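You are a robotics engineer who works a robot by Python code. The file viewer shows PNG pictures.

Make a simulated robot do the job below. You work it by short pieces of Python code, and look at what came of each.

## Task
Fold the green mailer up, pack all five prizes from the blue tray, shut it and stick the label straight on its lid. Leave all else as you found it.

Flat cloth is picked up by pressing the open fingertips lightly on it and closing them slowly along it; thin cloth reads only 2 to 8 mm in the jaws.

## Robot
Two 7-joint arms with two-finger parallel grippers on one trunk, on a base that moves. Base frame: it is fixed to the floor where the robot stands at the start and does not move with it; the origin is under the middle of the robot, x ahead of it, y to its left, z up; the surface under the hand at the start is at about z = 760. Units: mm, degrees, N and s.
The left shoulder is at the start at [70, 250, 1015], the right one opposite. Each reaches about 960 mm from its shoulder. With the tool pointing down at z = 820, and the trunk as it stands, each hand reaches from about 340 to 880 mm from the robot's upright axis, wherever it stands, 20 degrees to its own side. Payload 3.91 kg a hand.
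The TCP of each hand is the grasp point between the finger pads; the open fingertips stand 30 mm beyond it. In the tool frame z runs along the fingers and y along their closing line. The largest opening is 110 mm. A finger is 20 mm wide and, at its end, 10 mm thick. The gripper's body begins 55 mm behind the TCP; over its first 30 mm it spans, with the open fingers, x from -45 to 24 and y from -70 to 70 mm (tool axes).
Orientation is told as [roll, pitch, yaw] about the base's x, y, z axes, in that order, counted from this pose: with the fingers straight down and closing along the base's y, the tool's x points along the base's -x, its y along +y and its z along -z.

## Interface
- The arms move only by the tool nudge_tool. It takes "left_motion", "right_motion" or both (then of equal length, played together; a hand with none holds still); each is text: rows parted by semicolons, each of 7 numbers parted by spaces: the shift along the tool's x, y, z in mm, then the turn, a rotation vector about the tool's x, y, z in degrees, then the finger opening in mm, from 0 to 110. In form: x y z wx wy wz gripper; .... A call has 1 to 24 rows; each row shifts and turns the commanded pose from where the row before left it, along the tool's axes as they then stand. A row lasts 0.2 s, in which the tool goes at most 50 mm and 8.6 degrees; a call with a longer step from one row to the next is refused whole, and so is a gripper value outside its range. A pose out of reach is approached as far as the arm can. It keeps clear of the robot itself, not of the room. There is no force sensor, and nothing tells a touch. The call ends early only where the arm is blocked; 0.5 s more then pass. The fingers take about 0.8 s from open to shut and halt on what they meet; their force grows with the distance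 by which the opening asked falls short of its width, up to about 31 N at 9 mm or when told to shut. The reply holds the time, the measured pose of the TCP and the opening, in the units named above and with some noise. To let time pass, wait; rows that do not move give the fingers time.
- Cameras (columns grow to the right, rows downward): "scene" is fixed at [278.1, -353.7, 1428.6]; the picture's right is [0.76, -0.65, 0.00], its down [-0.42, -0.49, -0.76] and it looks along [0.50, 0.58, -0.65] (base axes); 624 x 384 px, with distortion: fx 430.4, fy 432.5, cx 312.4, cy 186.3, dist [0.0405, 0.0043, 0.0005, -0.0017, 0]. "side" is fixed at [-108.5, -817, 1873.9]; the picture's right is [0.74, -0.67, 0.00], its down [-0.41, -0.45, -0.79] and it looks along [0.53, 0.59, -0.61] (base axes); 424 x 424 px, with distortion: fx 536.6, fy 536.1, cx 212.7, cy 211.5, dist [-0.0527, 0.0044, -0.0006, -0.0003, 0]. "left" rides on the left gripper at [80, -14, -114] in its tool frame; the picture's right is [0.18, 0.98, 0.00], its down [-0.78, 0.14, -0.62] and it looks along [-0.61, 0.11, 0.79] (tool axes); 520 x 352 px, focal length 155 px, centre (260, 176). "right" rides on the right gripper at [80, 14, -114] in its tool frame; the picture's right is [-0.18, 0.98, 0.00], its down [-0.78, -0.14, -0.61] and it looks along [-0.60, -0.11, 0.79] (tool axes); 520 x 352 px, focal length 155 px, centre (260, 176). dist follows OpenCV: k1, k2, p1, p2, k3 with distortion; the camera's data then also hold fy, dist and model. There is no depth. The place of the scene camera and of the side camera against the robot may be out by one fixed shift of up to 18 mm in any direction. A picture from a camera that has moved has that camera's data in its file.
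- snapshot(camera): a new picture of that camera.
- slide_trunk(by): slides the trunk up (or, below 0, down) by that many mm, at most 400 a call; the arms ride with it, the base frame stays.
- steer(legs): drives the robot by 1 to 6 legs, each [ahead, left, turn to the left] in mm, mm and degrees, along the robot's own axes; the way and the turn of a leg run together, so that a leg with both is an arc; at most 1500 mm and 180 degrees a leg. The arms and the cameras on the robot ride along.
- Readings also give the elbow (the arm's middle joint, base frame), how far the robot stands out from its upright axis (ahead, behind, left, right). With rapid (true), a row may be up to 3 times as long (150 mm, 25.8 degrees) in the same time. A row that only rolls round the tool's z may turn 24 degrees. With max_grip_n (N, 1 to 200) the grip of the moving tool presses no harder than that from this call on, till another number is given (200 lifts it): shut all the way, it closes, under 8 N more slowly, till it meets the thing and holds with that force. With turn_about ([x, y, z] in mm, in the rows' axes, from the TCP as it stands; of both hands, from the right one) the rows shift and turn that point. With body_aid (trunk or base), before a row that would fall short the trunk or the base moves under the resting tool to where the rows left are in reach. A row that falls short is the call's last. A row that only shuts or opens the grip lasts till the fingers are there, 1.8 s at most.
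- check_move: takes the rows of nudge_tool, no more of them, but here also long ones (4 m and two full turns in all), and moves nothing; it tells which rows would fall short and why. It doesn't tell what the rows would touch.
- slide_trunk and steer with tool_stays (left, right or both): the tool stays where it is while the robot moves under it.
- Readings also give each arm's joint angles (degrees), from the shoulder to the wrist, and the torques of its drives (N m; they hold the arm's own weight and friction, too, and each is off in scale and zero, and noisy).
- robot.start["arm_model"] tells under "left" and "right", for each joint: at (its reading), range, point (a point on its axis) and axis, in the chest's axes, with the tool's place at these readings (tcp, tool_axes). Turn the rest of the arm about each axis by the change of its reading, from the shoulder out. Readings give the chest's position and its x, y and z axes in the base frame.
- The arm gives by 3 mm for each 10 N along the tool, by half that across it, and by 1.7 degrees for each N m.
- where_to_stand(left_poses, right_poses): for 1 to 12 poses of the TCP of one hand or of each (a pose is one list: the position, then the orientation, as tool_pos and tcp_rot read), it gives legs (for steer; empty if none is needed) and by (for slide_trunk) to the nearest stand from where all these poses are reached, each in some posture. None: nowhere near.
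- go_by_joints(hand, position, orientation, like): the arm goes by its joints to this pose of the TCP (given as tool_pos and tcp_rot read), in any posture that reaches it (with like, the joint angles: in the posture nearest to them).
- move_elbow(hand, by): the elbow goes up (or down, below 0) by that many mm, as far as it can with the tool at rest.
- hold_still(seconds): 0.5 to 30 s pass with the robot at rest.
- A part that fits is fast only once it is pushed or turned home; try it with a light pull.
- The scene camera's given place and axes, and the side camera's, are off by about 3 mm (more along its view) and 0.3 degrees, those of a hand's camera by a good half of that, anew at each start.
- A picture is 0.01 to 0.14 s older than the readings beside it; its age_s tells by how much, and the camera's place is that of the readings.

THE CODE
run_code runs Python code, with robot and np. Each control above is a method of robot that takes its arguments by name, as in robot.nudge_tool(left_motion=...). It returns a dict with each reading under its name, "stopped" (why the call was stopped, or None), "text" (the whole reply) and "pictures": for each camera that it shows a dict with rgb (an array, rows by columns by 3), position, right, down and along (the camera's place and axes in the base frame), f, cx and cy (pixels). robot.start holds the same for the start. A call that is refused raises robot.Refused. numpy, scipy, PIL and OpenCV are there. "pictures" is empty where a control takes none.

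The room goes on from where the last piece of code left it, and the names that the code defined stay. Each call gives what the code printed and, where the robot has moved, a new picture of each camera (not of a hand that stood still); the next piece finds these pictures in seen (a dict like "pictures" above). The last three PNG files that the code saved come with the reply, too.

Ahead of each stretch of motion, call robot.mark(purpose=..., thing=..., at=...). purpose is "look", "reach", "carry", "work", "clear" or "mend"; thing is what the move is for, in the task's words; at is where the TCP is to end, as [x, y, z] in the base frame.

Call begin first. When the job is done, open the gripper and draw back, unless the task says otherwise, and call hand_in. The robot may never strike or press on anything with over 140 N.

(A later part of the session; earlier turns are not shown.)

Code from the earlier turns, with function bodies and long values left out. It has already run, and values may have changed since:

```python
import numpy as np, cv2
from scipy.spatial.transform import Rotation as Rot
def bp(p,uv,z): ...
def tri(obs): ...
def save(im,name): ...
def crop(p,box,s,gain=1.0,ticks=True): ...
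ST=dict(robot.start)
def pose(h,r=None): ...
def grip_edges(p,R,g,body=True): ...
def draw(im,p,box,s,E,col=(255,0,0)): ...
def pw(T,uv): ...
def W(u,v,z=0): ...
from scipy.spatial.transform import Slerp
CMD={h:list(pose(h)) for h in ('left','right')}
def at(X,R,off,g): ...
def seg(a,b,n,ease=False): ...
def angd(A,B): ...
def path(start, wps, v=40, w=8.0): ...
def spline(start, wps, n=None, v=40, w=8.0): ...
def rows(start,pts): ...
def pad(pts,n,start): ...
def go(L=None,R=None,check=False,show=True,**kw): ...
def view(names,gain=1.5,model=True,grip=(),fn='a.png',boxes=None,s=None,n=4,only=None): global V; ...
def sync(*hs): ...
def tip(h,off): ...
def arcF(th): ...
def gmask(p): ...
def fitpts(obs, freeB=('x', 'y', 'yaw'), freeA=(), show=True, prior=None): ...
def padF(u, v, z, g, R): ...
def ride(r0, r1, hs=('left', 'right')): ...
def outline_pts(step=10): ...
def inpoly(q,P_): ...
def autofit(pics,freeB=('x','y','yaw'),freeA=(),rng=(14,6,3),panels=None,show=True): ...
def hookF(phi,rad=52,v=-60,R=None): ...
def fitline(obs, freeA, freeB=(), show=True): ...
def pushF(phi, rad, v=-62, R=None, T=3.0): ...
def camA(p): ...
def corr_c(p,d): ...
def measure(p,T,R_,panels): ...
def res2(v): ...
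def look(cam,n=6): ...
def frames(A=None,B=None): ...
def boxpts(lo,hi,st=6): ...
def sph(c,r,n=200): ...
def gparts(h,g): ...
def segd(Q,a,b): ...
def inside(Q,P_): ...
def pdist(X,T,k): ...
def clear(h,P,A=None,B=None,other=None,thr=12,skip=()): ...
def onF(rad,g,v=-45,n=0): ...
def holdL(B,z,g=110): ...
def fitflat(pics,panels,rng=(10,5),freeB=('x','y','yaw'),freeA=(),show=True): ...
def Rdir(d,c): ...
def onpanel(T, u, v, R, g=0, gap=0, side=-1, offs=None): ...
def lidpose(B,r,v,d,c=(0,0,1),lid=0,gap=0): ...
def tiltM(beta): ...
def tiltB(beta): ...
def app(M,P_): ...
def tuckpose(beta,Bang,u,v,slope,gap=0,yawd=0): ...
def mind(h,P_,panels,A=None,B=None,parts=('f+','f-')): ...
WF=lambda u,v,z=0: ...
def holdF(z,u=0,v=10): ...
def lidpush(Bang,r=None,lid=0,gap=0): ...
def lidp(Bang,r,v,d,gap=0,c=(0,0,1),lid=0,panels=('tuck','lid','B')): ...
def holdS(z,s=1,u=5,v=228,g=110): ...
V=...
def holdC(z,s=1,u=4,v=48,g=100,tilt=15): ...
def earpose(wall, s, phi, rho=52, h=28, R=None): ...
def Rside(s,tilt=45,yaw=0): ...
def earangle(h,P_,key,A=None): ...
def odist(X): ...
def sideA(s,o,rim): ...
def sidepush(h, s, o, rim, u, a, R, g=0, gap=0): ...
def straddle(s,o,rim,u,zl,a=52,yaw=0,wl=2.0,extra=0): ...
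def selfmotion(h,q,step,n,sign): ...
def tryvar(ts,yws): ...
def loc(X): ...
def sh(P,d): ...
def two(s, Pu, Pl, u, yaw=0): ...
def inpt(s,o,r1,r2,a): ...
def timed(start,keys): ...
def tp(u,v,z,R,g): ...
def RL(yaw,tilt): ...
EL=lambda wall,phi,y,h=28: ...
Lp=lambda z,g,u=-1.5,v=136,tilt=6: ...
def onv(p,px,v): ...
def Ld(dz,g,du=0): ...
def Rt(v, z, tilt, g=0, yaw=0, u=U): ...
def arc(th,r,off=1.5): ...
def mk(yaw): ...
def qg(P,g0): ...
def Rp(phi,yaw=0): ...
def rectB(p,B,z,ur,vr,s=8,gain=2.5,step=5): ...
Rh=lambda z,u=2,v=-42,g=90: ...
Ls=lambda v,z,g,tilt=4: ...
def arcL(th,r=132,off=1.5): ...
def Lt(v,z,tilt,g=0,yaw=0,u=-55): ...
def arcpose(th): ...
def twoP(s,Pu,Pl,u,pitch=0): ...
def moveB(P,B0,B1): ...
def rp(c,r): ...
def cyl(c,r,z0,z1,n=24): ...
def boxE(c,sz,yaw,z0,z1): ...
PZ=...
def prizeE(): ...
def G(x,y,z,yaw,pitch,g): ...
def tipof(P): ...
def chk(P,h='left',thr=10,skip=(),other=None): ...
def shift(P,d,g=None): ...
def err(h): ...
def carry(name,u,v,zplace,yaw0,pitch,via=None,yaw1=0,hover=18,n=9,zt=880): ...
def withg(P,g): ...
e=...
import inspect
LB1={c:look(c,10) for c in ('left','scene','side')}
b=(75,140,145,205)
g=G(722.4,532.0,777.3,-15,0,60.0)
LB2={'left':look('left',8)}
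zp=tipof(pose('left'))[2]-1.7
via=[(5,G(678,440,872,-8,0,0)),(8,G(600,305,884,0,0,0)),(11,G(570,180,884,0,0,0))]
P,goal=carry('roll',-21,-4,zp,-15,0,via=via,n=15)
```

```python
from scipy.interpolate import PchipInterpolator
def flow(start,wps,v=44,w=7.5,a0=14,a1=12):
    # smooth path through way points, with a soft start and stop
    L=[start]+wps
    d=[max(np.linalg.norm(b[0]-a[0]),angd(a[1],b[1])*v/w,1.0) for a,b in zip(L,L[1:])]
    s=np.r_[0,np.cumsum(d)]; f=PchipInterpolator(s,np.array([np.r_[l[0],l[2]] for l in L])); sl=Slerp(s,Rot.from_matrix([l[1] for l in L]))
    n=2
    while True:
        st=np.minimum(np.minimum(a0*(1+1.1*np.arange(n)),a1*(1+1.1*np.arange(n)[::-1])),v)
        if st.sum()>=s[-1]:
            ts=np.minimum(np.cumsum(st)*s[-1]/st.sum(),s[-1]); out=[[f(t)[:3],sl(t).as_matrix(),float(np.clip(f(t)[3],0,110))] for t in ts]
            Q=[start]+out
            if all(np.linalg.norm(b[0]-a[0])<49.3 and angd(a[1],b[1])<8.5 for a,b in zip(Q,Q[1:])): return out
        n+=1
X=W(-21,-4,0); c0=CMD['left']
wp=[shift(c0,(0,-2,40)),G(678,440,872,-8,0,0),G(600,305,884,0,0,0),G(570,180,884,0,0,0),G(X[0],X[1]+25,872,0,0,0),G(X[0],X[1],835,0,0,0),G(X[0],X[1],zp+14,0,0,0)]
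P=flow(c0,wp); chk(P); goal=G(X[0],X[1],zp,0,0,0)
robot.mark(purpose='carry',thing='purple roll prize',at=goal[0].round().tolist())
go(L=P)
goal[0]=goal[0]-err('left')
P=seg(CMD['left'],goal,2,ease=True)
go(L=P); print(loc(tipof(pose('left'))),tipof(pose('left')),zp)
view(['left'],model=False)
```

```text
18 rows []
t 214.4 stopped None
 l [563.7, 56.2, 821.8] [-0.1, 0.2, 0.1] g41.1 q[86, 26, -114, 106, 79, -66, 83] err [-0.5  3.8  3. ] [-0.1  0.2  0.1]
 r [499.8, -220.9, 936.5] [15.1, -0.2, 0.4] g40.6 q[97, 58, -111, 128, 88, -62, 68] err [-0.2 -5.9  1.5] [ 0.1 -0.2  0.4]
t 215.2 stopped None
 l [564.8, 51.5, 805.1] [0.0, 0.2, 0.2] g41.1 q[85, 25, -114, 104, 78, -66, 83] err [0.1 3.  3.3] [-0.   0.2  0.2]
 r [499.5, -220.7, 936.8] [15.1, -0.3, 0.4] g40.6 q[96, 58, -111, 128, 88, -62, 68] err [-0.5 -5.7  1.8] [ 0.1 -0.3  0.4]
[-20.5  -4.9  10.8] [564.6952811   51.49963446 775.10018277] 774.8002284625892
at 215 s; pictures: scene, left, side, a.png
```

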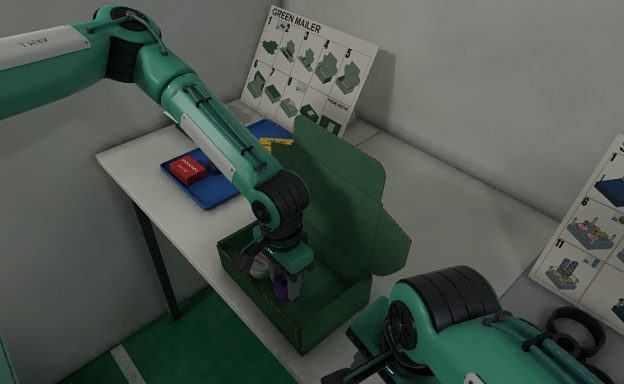

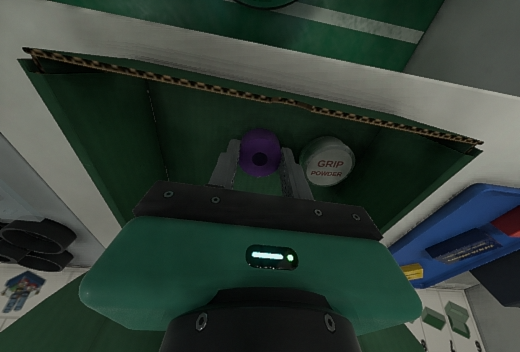

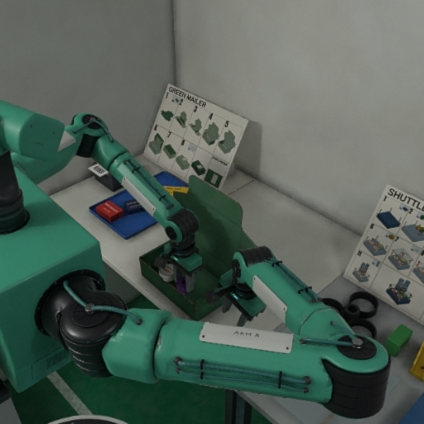

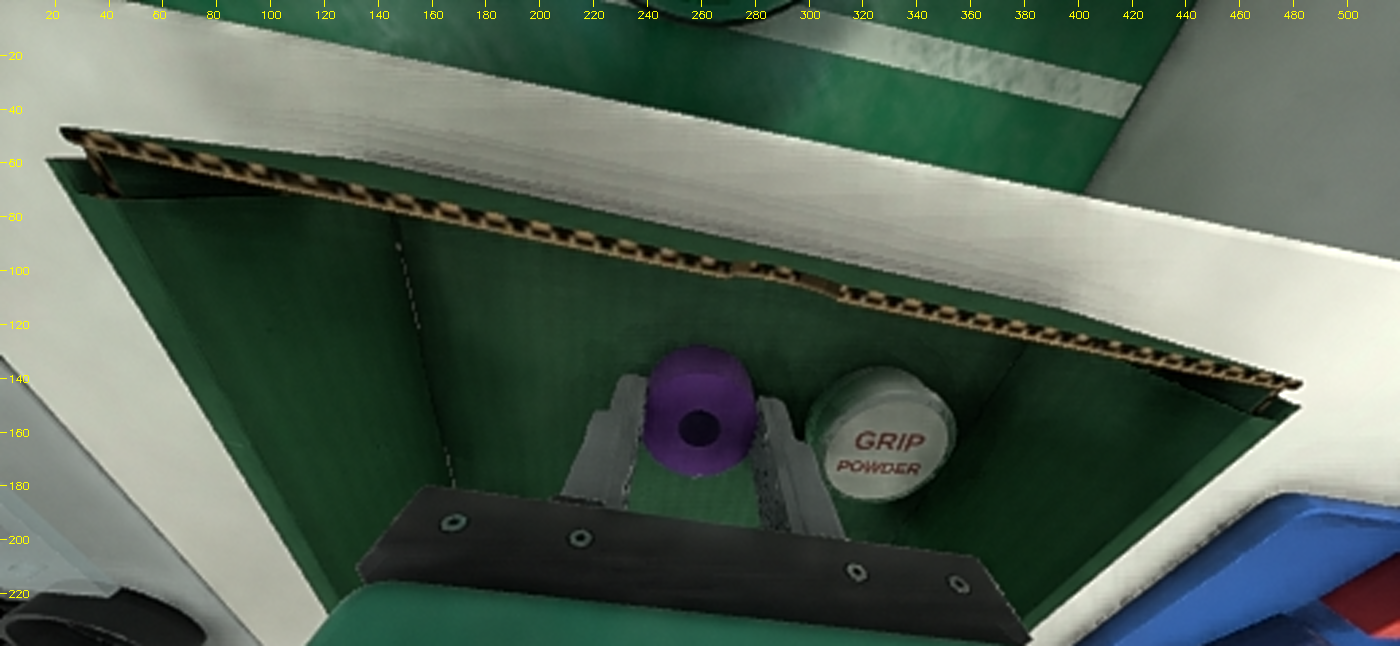

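```python
c0=CMD['left']; c1=[c0[0],c0[1],52.0]; t0=tipof(c0)
wp=[shift(c1,(0,0,50)),G(566,85,872,0,0,52),G(572,200,884,1,3,70),G(582,340,872,3,8,97),G(595,465,838,3.7,10,97),G(600.3,488.9,802,3.7,10,97)]
P=[c1]+qg(flow(c1,wp),52.0); P[-1][2]=P[-2][2]; chk(P); print([round(p[2]) for p in P])
robot.mark(purpose='clear',thing='purple roll prize in the mailer',at=P[3][0].round().tolist())
go(L=P[:1],show=False)
robot.mark(purpose='reach',thing='red box prize',at=P[-1][0].round().tolist())
go(L=P[1:])
def showp(b=(130,40,390,240)):
    p=look('left',4); V['left']=p
    im=crop(p,b,5,1.4); draw(im,p,b,5,prizeE()); draw(im,p,b,5,grip_edges(*pose('left'),body=False),(0,255,255)); save(im,'a.png')
showp()
```

```text
16 rows [(1, 'f+-floor 8, f--floor 8')]
[52, 52, 52, 52, 52, 59, 67, 76, 86, 95, 95, 95, 95, 95, 95, 95]
t 219.9 stopped None
 l [591.9, 486.9, 833.3] [0.0, -9.9, 3.7] g95.2 q[91, 76, -118, 100, 79, -55, 33] err [-3.2 -1.7  1.8] [-0.   0.1 -0. ]
 r [499.8, -219.6, 935.0] [15.0, -0.2, 0.4] g40.6 q[96, 58, -111, 128, 88, -61, 68] err [-0.2 -4.6  0. ] [ 0.  -0.2  0.4]
at 220 s; pictures: scene, left, side, a.png
```

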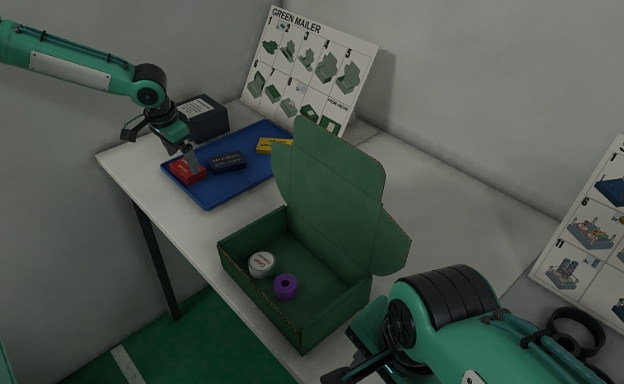

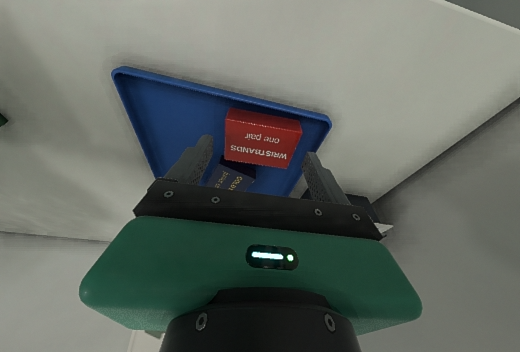

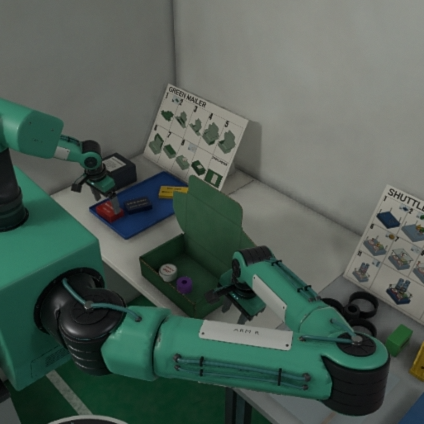

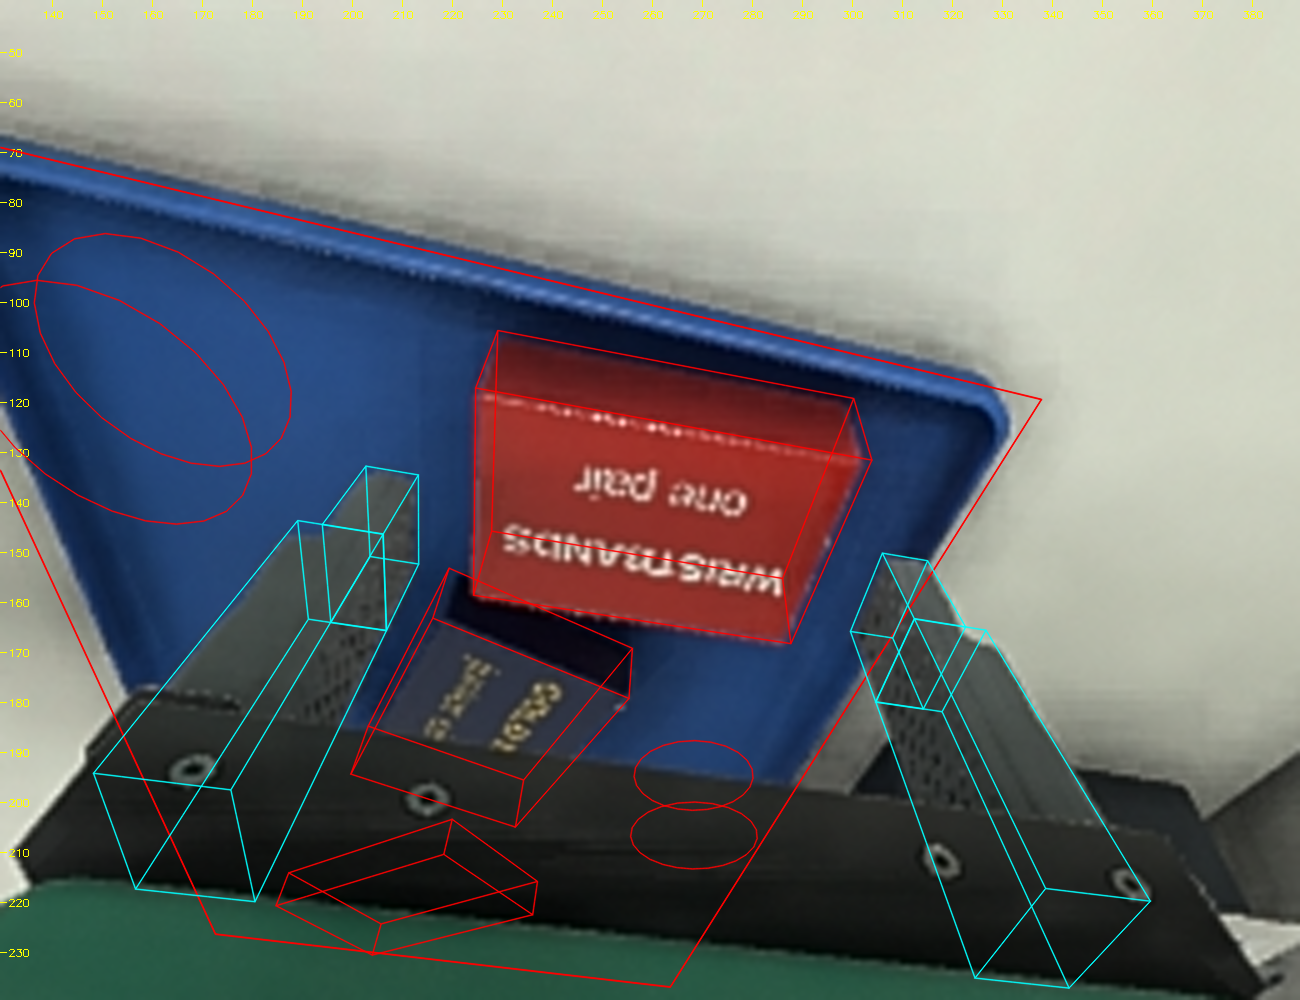

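```python
g=G(601.5,488.4,773.0,3.7,10,CMD['left'][2]); g[0]=g[0]-err('left')*np.array([1,0.7,0.5])
robot.mark(purpose='reach',thing='red box prize',at=g[0].round().tolist())
P=seg(CMD['left'],g,2,ease=True)
P=P+[P[-1]]+withg([P[-1]],0.0)
go(L=P,max_grip_n=14); print(tipof(pose('left')))
showp()
```

```text
t 222.2 stopped None
 l [598.3, 487.0, 802.8] [-0.2, -10.2, 3.6] g78.1 q[87, 73, -118, 97, 78, -50, 33] err [-1.2 -2.2  1.1] [-0.2 -0.2 -0.1]
 r [499.7, -219.5, 935.1] [15.0, -0.2, 0.4] g40.6 q[96, 58, -111, 128, 88, -61, 68] err [-0.3 -4.5  0.1] [ 0.  -0.2  0.4]
[603.60860221 487.22906235 773.27431164]
at 222 s; pictures: scene, left, side, a.png
```

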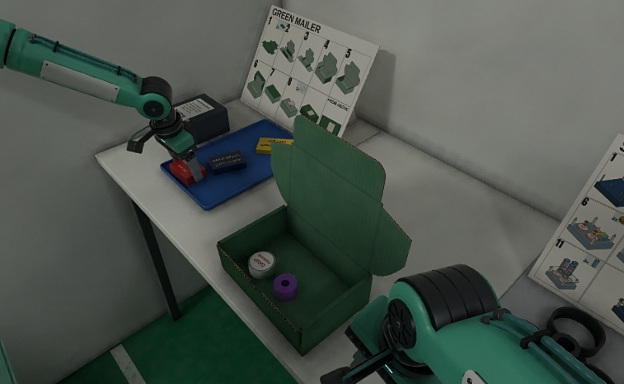

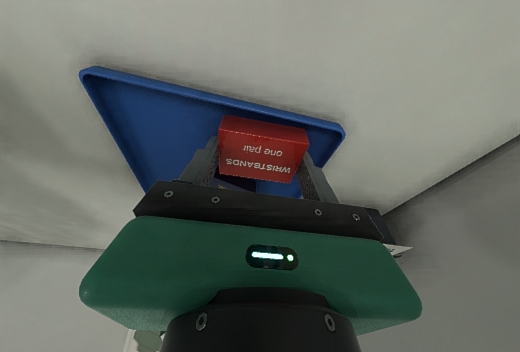

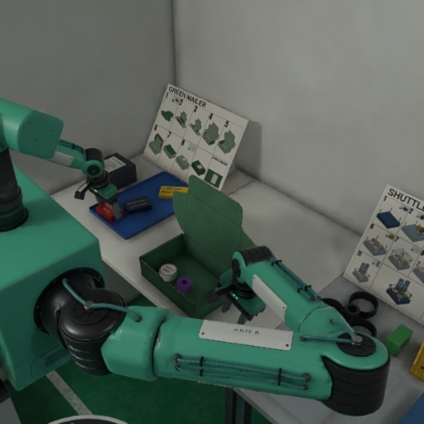

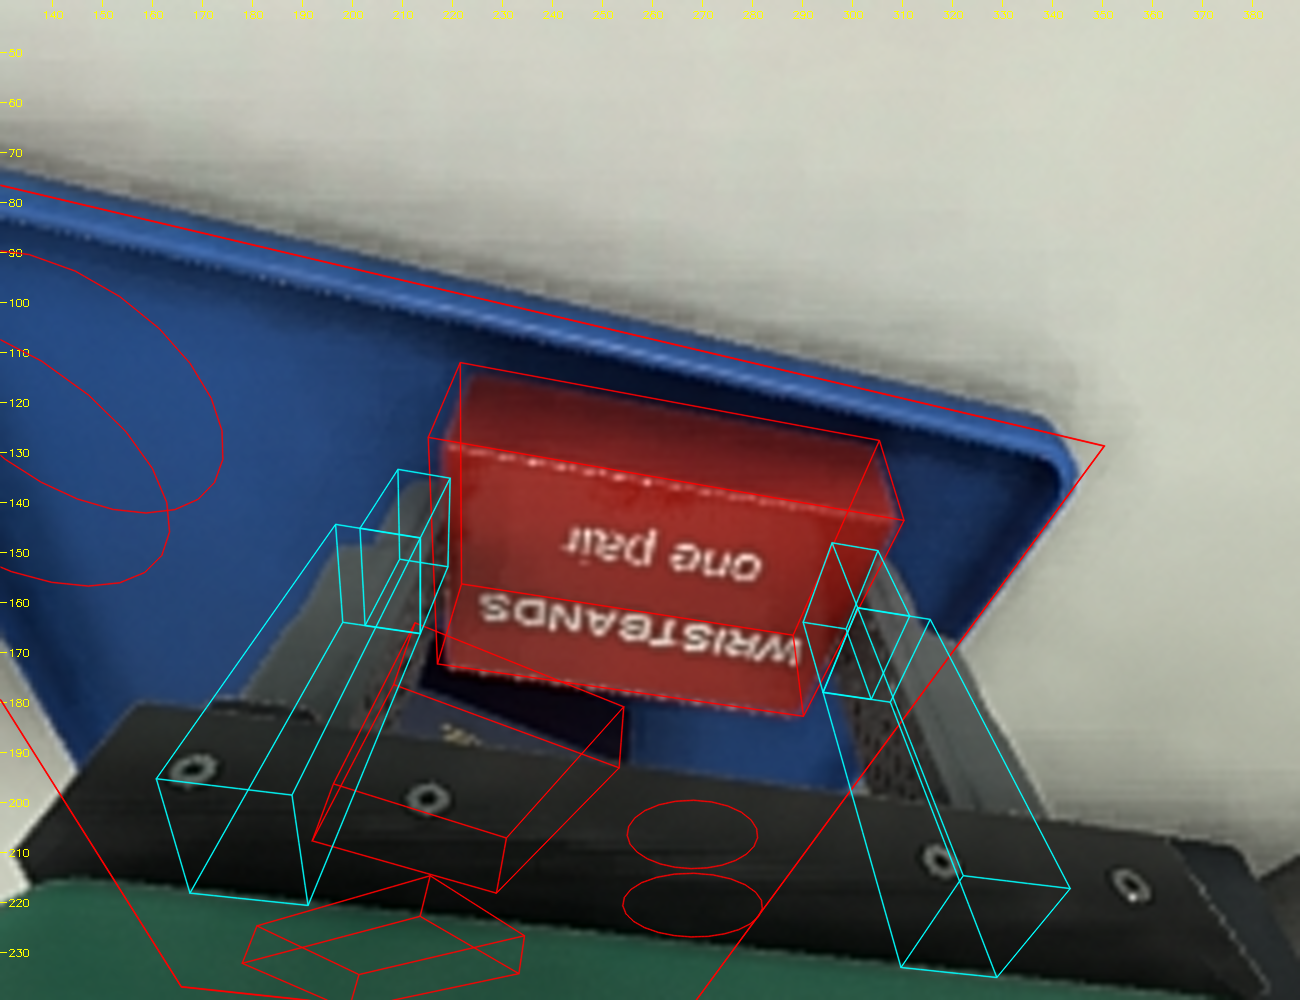

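```python
zp=tipof(pose('left'))[2]-1.7
X=W(44,45,0); c0=CMD['left']
wp=[shift(c0,(0,-2,40)),G(594,410,862,3,10,0),G(594,290,882,1,10,0),G(606,170,880,0,10,0),G(X[0]-8,X[1]+8,858,0.2,10,0),G(X[0]-2,X[1],825,0.2,10,0),G(X[0],X[1]-2,zp+16,0.2,10,0)]
P=flow(c0,wp); chk(withg(P,79)); goal=G(X[0],X[1],zp,0.2,10,0)
```

```text
15 rows [(1, 'f+-tray 9, f--tray 9')]
at 222 s; pictures: none, as the robot has not moved
```

```python
robot.mark(purpose='carry',thing='red box prize',at=goal[0].round().tolist())
go(L=P)
print(loc(tipof(pose('left'))))
goal[0]=goal[0]-err('left')
P=seg(CMD['left'],goal,2,ease=True)
go(L=P); print(loc(tipof(pose('left'))),tipof(pose('left')),zp)
view(['left'],model=False)
```

```text
t 226.4 stopped None
 l [624.8, 98.6, 817.3] [0.1, -9.9, 0.1] g78.1 q[86, 31, -115, 103, 69, -63, 80] err [ 1.  -1.   0.2] [ 0.1  0.1 -0.1]
 r [500.0, -221.4, 935.0] [15.1, -0.2, 0.4] g40.6 q[97, 58, -111, 128, 88, -61, 68] err [ 0.  -6.4  0. ] [ 0.1 -0.2  0.4]
[44.9 42.  23.4]
t 227.2 stopped None
 l [622.7, 102.1, 802.3] [0.1, -9.9, 0.1] g78.1 q[85, 31, -115, 103, 68, -62, 81] err [-0.1 -0.5  1.4] [ 0.1  0.1 -0.1]
 r [500.1, -221.4, 935.0] [15.1, -0.2, 0.4] g40.6 q[97, 58, -111, 128, 88, -61, 68] err [ 0.1 -6.4  0. ] [ 0.1 -0.2  0.4]
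[42.8 45.5  8.4] [627.85776591 102.16136194 772.74676523] 771.574311642616
at 227 s; pictures: scene, left, side, a.png
```

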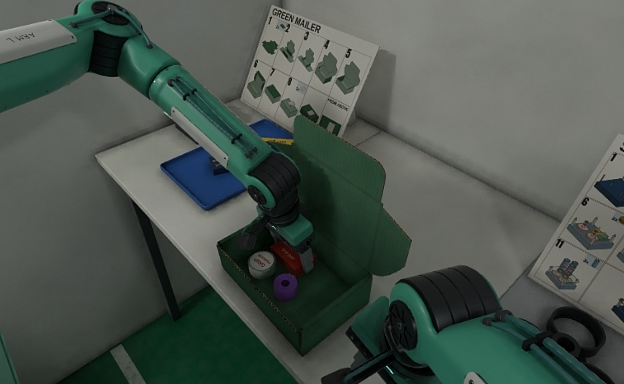

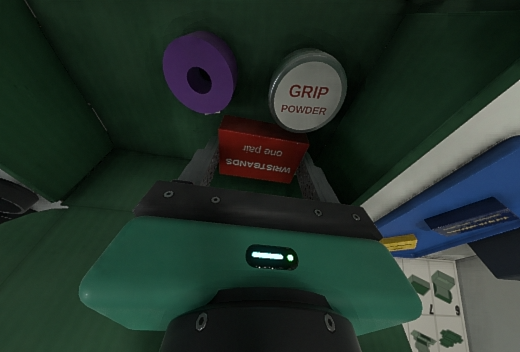

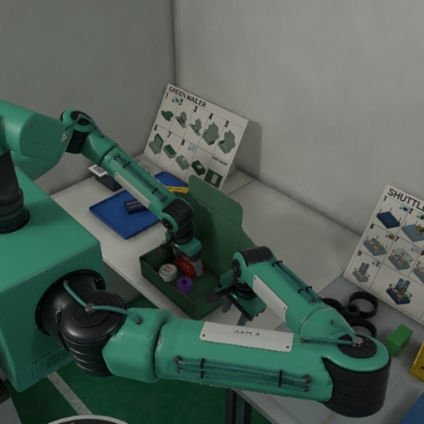

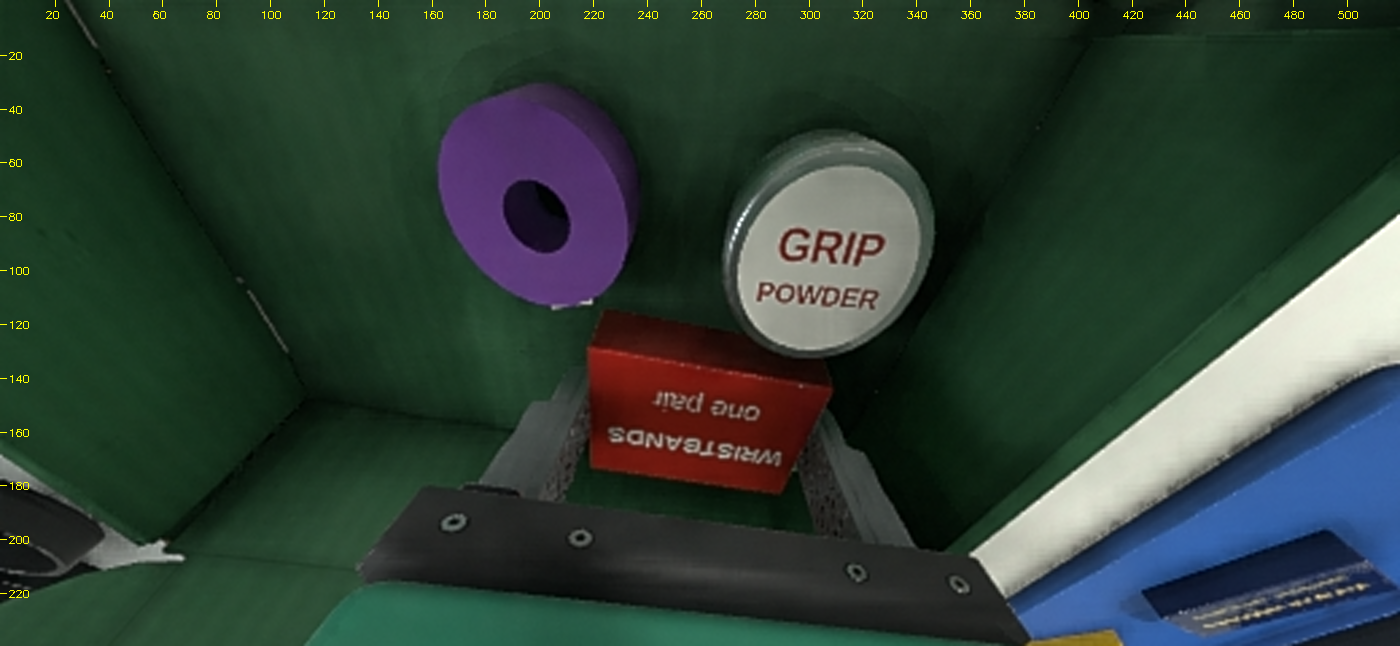

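```python
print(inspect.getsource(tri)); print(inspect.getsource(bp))
o1=[(155.5,72.8),(217,88),(213.5,161),(165,151.8)]; o2=[(135.8,73.8),(211,93.5),(207,175),(152.5,164.3)]
for a,b in zip(o1,o2):
    print(bp(LB1['left'],*a,785).round(1),bp(LB2['left'],*b,785).round(1))
```

```text
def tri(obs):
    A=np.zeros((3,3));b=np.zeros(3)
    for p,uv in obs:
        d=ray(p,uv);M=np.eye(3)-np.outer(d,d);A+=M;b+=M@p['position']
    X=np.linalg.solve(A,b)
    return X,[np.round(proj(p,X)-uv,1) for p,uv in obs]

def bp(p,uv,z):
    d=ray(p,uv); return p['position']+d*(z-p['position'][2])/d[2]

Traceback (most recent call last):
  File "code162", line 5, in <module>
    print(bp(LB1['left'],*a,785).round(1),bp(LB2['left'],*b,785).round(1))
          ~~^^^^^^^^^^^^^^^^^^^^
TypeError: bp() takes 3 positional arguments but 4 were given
at 227 s; pictures: none, as the robot has not moved
```

```python
Cs=[]
for a,b in zip(o1,o2):
    A_,B_=bp(LB1['left'],a,785),bp(LB2['left'],b,785); print(A_.round(1),B_.round(1)); Cs.append((A_+B_)/2)
Cs=np.array(Cs); print(Cs.mean(0), np.linalg.norm(Cs[1]-Cs[0]),np.linalg.norm(Cs[2]-Cs[1]), np.degrees(np.arctan2(*((Cs[2]-Cs[1]+Cs[3]-Cs[0])[[1,0]]))))
c0=CMD['left']; c1=[c0[0],c0[1],88.0]
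nv=Cs.mean(0)
wp=[shift(c1,(-6,0,50)),G(612,112,868,0,10,88),G(598,205,884,-3,10,84),G(612,320,876,-9,10,78),G(668,425,842,-15,10,74),G(nv[0]+1,nv[1],798,-16.8,10,74)]
P=[c1]+qg(flow(c1,wp),88.0); chk(P); print([round(p[2]) for p in P])
```

```text
[647.1 444.1 785. ] [646.6 445.8 785. ]
[663.2 496.3 785. ] [663.7 497.6 785. ]
[742.7 471.9 785. ] [742.7 471.3 785. ]
[725.2 416.6 785. ] [724.3 418.2 785. ]
[694.44255961 457.71571248 785.        ] 54.548189781395756 83.18138515528715 -18.599062231482186
15 rows [(1, 'f+-floor 5, f+-rL 10, f+-iL 9, f+-table 10, f--floor 5, f--table 10'), (2, 'f+-rL 10, f+-iL 9'), (3, 'f+-rL 9, f+-iL 9')]
[88, 88, 88, 88, 88, 88, 83, 83, 79, 79, 75, 75, 75, 75, 75]
at 227 s; pictures: none, as the robot has not moved
```

```python
PZ['navy']={'c':(694.4,457.6),'sz':np.array([83,56]),'yaw':-18,'top':785}
wp[-1]=G(695.4,457.6,798,-18,10,74)
P=[c1]+qg(flow(c1,wp),88.0)
robot.mark(purpose='clear',thing='red box prize in the mailer',at=P[3][0].round().tolist())
go(L=P[:1],show=False)
robot.mark(purpose='reach',thing='navy box prize',at=P[-1][0].round().tolist())
go(L=P[1:]); showp(); LB3={c:look(c,8) for c in ('left','scene','side')}
```

```text
t 231.6 stopped None
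 l [690.6, 457.6, 829.6] [-0.2, -9.8, -17.7] g75.2 q[89, 61, -116, 83, 92, -54, 4] err [ 0.2 -1.6  2.1] [-0.1  0.3  0.3]
 r [500.4, -219.1, 935.4] [15.0, -0.1, 0.3] g40.6 q[97, 58, -111, 128, 88, -61, 68] err [ 0.4 -4.1  0.4] [ 0.  -0.1  0.3]
at 232 s; pictures: scene, left, side, a.png
```

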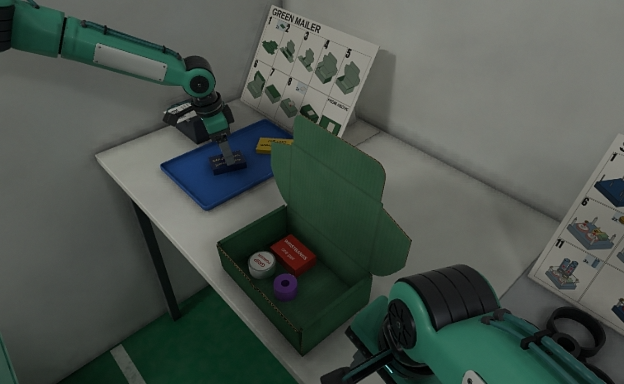

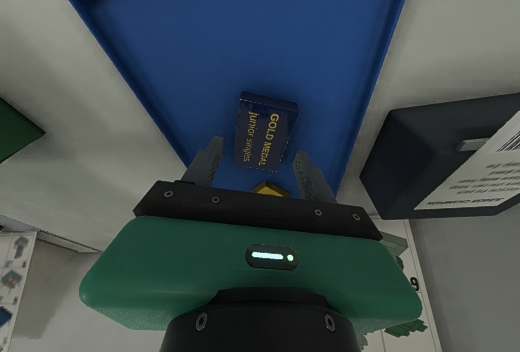

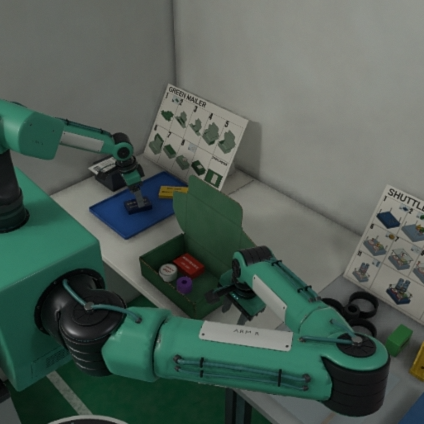

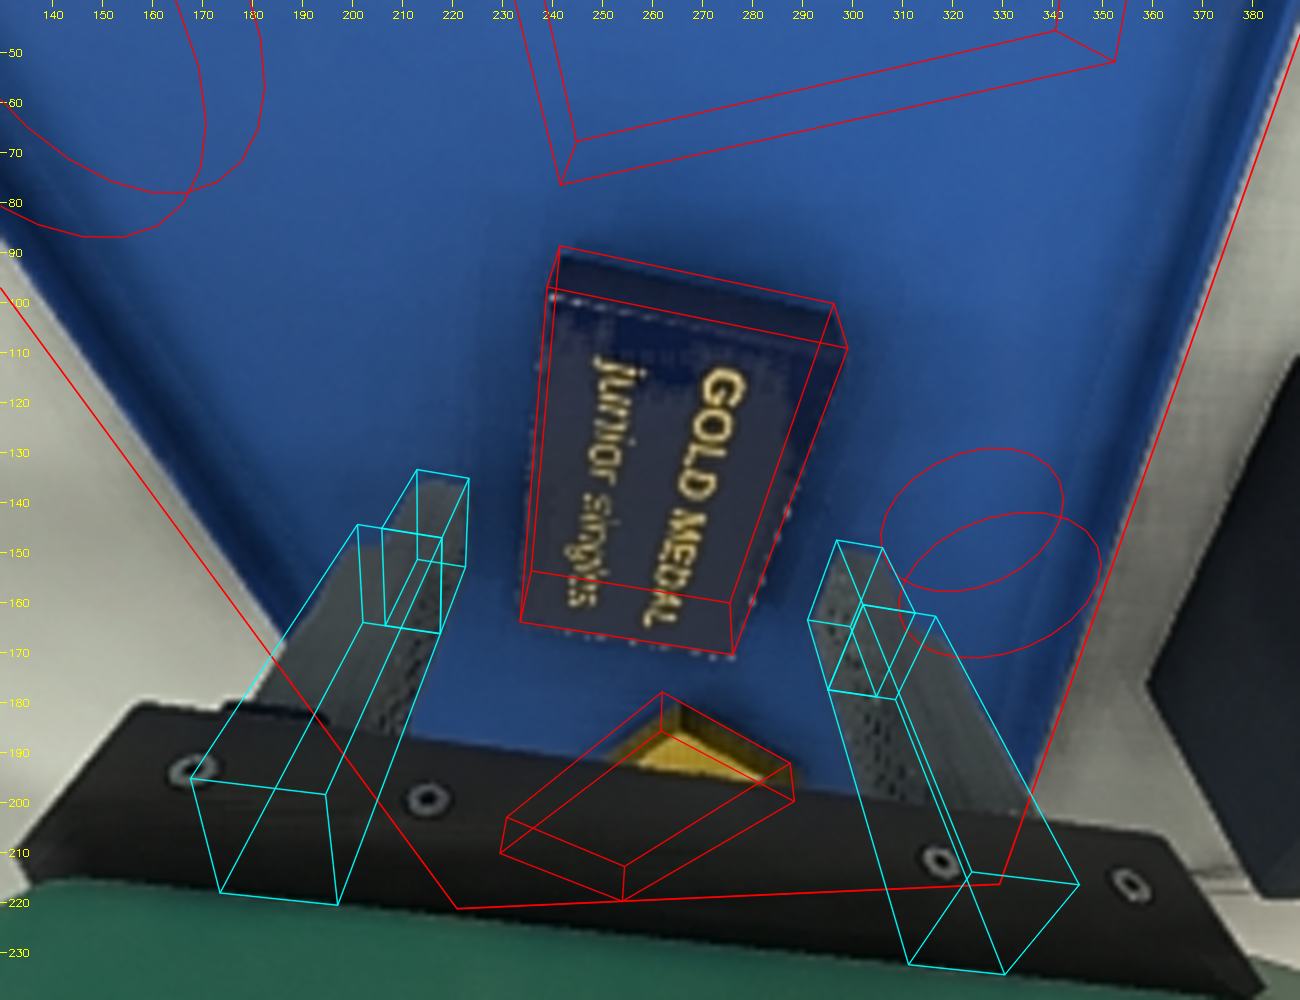

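```python
g=G(696.0,457.2,771.5,-18,10,CMD['left'][2]); g[0]=g[0]-err('left')*np.array([1,1,0.5])
robot.mark(purpose='reach',thing='navy box prize',at=g[0].round().tolist())
P=seg(CMD['left'],g,2,ease=True)
P=P+[P[-1]]+withg([P[-1]],0.0)
go(L=P,max_grip_n=14); print(tipof(pose('left')))
showp()
zp=tipof(pose('left'))[2]-1.7
X=W(28,-61,0); c0=CMD['left']
wp=[shift(c0,(0,-2,40)),G(655,390,860,-12,10,0),G(596,280,882,-4,10,0),G(592,150,884,0,10,0),G(X[0]-12,X[1]+40,868,0.2,10,0),G(X[0]-3,X[1]+2,828,0.2,10,0),G(X[0],X[1]-2,zp+16,0.2,10,0)]
P=flow(c0,wp); chk(withg(P,57),other=pose('right'),thr=25); goal=G(X[0],X[1],zp,0.2,10,0)
```

```text
t 233.6 stopped None
 l [691.8, 460.2, 802.0] [-0.1, -9.7, -17.8] g57.6 q[87, 60, -117, 81, 93, -50, 4] err [ 0.9 -0.2  2. ] [-0.   0.3  0.2]
 r [500.3, -219.1, 935.5] [14.8, -0.1, 0.4] g40.6 q[97, 58, -111, 128, 88, -61, 68] err [ 0.3 -4.1  0.5] [-0.2 -0.1  0.4]
[696.59669723 458.60495663 772.42894097]
17 rows [(1, 'f+-table 23, f+-tray 7, f--table 23, f--tray 7'), (15, 'f--eBR 21, f--oR 20, f--rR 14, f--iR 14'), (16, 'f--eFR 25, f--eBR 13, f--oR 15, f--rR 8, f--iR 8'), (17, 'f+-floor 21, f+-table 25, f--floor 21, f--eFR 23, f--eBR 13, f--oR 15, f--rR 8, f--iR 8, f--table 25')]
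at 234 s; pictures: scene, left, side, a.png
```

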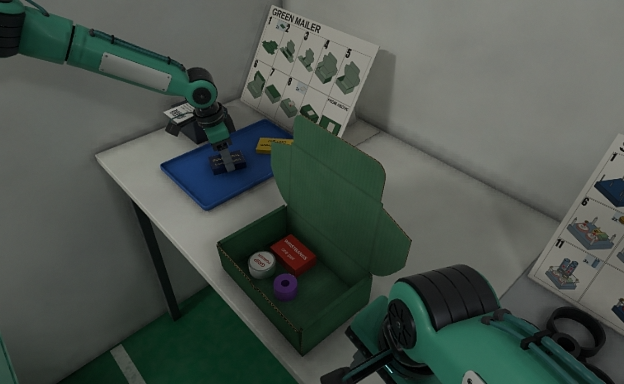

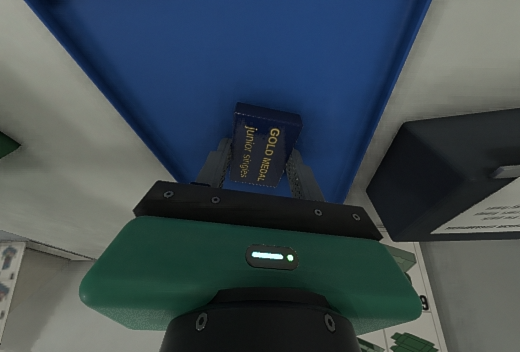

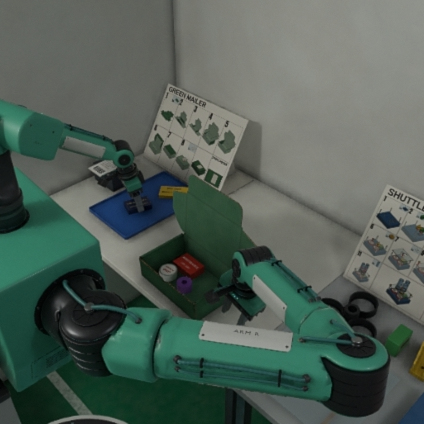

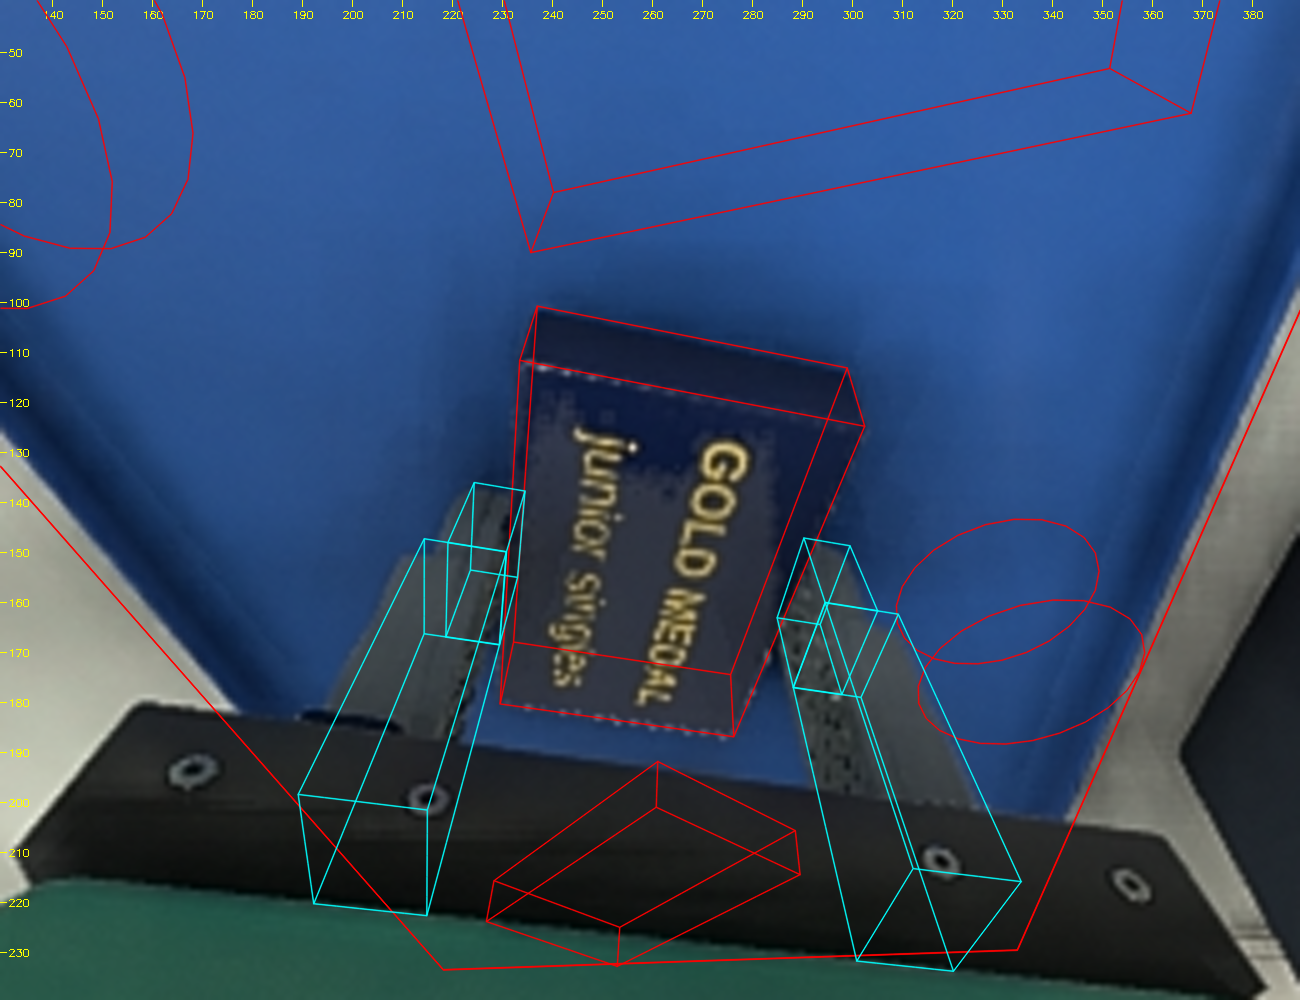

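```python
wp[-1]=G(X[0],X[1]-1,zp+16,0.2,10,0)
P=flow(c0,wp)
robot.mark(purpose='carry',thing='navy box prize',at=goal[0].round().tolist())
go(L=P)
print(loc(tipof(pose('left'))))
goal[0]=goal[0]-err('left')-np.array([0,0,0.5])
P=seg(CMD['left'],goal,2,ease=True)
go(L=P); print(loc(tipof(pose('left'))),tipof(pose('left')),zp)
view(['left'],model=False)
```

```text
t 238.1 stopped None
 l [606.7, -7.4, 820.6] [0.0, -10.1, 0.0] g57.6 q[86, 17, -113, 99, 70, -66, 90] err [-1.5 -1.9  4.3] [ 0.  -0.1 -0.2]
 r [499.7, -221.7, 935.3] [14.9, -0.1, 0.4] g40.6 q[97, 58, -111, 128, 88, -62, 68] err [-0.3 -6.7  0.3] [-0.1 -0.1  0.4]
[ 26.5 -64.   26.8]
t 238.9 stopped None
 l [606.5, -3.9, 801.6] [0.0, -10.1, 0.0] g57.6 q[84, 17, -114, 98, 69, -65, 89] err [-3.2 -1.4  6.2] [ 0.  -0.1 -0.2]
 r [498.0, -221.1, 935.5] [14.9, -0.2, 0.4] g40.6 q[97, 58, -111, 128, 88, -62, 68] err [-2.  -6.1  0.5] [-0.1 -0.2  0.4]
[ 26.3 -60.4   7.8] [611.76100178  -3.9        772.0649046 ] 770.7289409666901
at 239 s; pictures: scene, left, side, a.png
```

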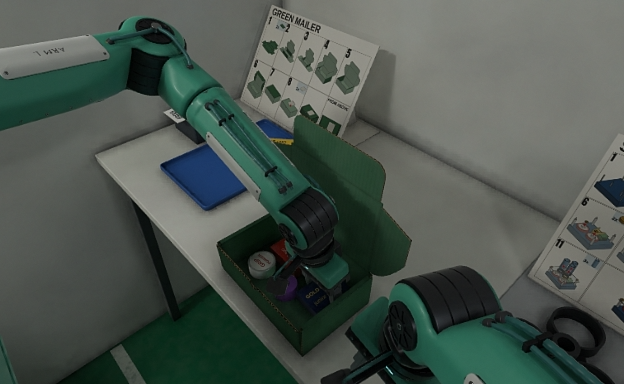

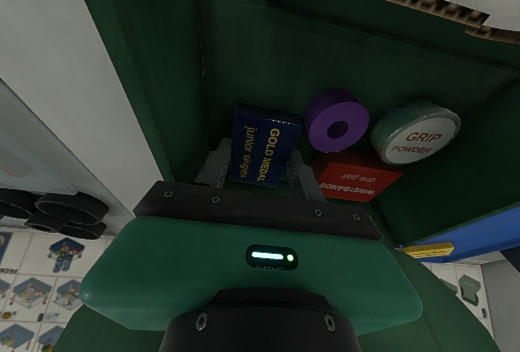

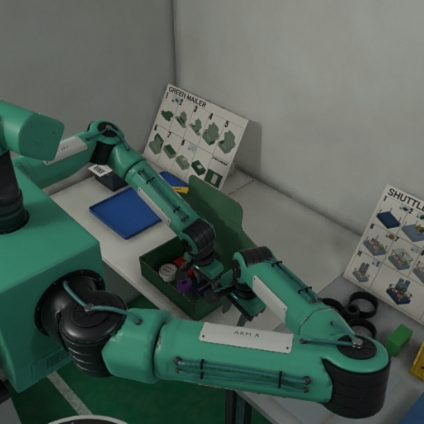

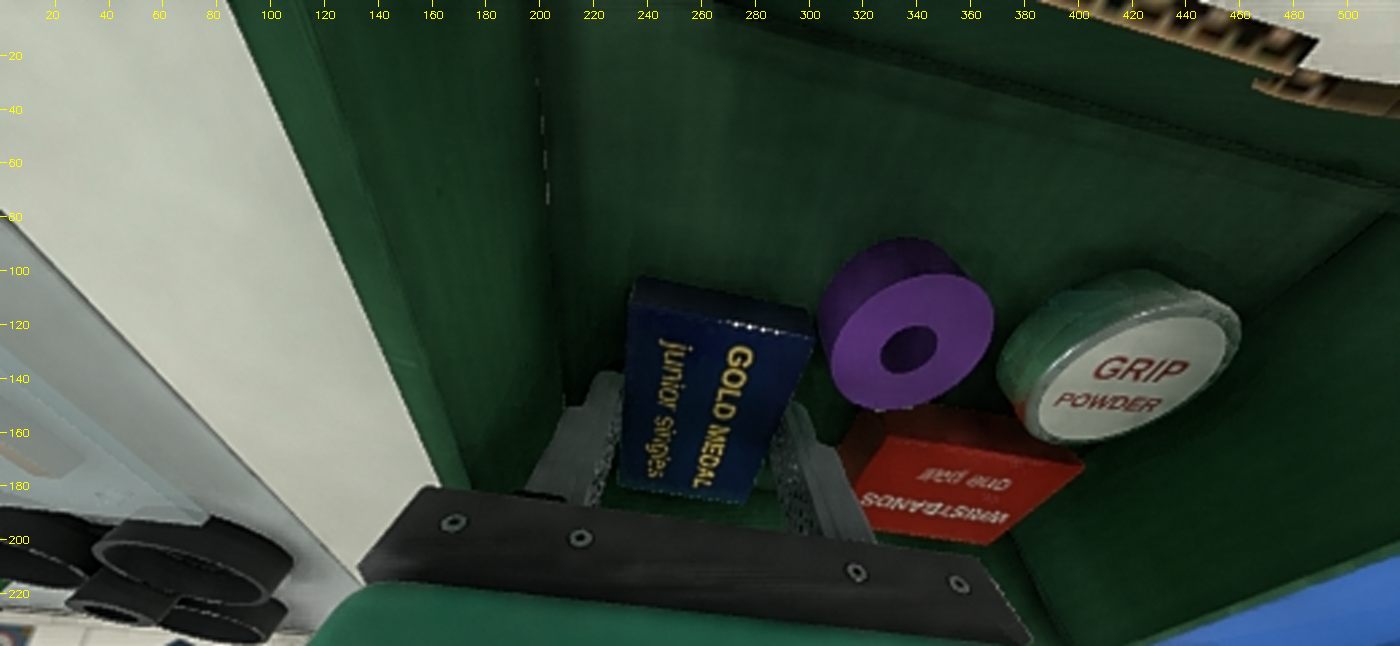

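```python
b=(245,125,300,165); im=crop(LB3['scene'],b,12,1.7); draw(im,LB3['scene'],b,12,prizeE())
b2=(150,175,205,215); im2=crop(LB3['side'],b2,12,1.7); draw(im2,LB3['side'],b2,12,prizeE()); save(np.hstack([im,im2]),'a.png')
print(bp(LB3['left'],(265.5,185.8),780.5))
c0=CMD['left']; c1=[c0[0],c0[1],66.0]
def ypath(x,y,yaw,pitch):
    wp=[shift(c1,(-5,0,52)),G(600,20,874,0,10,66),G(590,150,886,-3,10,66),G(604,290,880,-14,10,74),G(700,385,860,-31,pitch,74),G(x-25,y,826,yaw+2,pitch,74),G(x,y,793,yaw,pitch,74)]
    return [c1]+qg(flow(c1,wp),66.0)
for pt in (10,18):
    P=ypath(834,435,-46,pt); chk(P); r=go(L=P+[G(834,435,770,-46,pt,74)],check=True)
```

```text
[779.02812193 453.65838661 780.5       ]
20 rows [(1, 'f+-floor -0, f+-table 4, f--floor -0, f--rR 7, f--iR 7, f--table 4, body-rR 8, body-iR 8'), (2, 'f--rR 7, f--iR 7'), (3, 'f--rR 7, f--iR 7')]
21 rows: every row is in reach
20 rows [(1, 'f+-floor -0, f+-table 4, f--floor -0, f--rR 7, f--iR 7, f--table 4, body-rR 8, body-iR 8'), (2, 'f--rR 7, f--iR 7'), (3, 'f--rR 7, f--iR 7')]
21 rows: every row is in reach
at 239 s; pictures: scene, side, a.png
```

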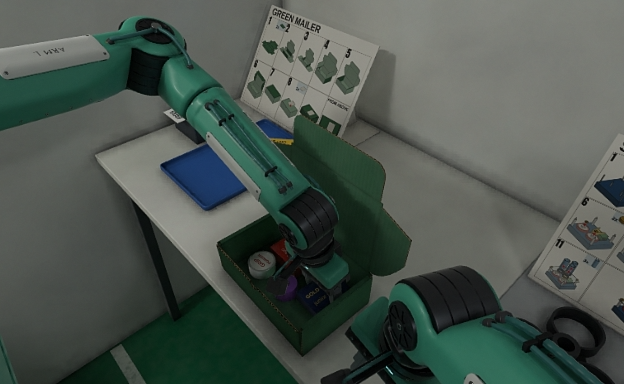

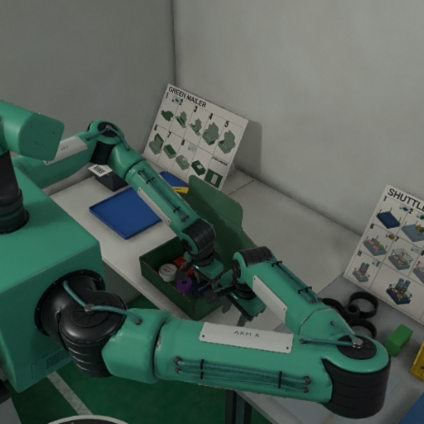

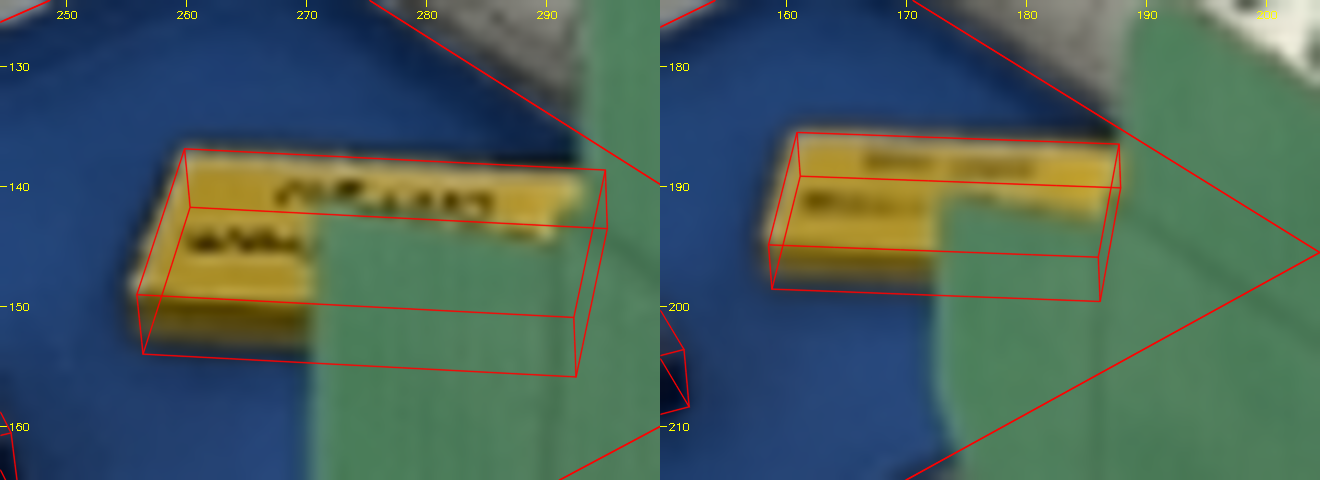

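```python
P=ypath(834,435,-46,10)
robot.mark(purpose='clear',thing='navy box prize in the mailer',at=P[3][0].round().tolist())
go(L=P[:1],show=False)
robot.mark(purpose='reach',thing='yellow box prize',at=P[-1][0].round().tolist())
go(L=P[1:]); showp(); LB4={c:look(c,8) for c in ('left','scene','side')}; print(ST['left_elbow'] if 'left_elbow' in ST else [k for k in ST])
```

```text
t 244.4 stopped None
 l [829.7, 439.3, 821.1] [0.0, -9.9, -45.8] g71.6 q[80, 38, -107, 42, 110, -62, -46] err [-0.7  0.6 -1.4] [0.1 0.1 0.2]
 r [499.5, -221.2, 935.7] [14.9, -0.1, 0.2] g40.6 q[96, 58, -111, 128, 88, -61, 68] err [-0.5 -6.2  0.7] [-0.1 -0.1  0.2]
[452.8, 459.9, 1134.3]
at 244 s; pictures: scene, left, side, a.png
```

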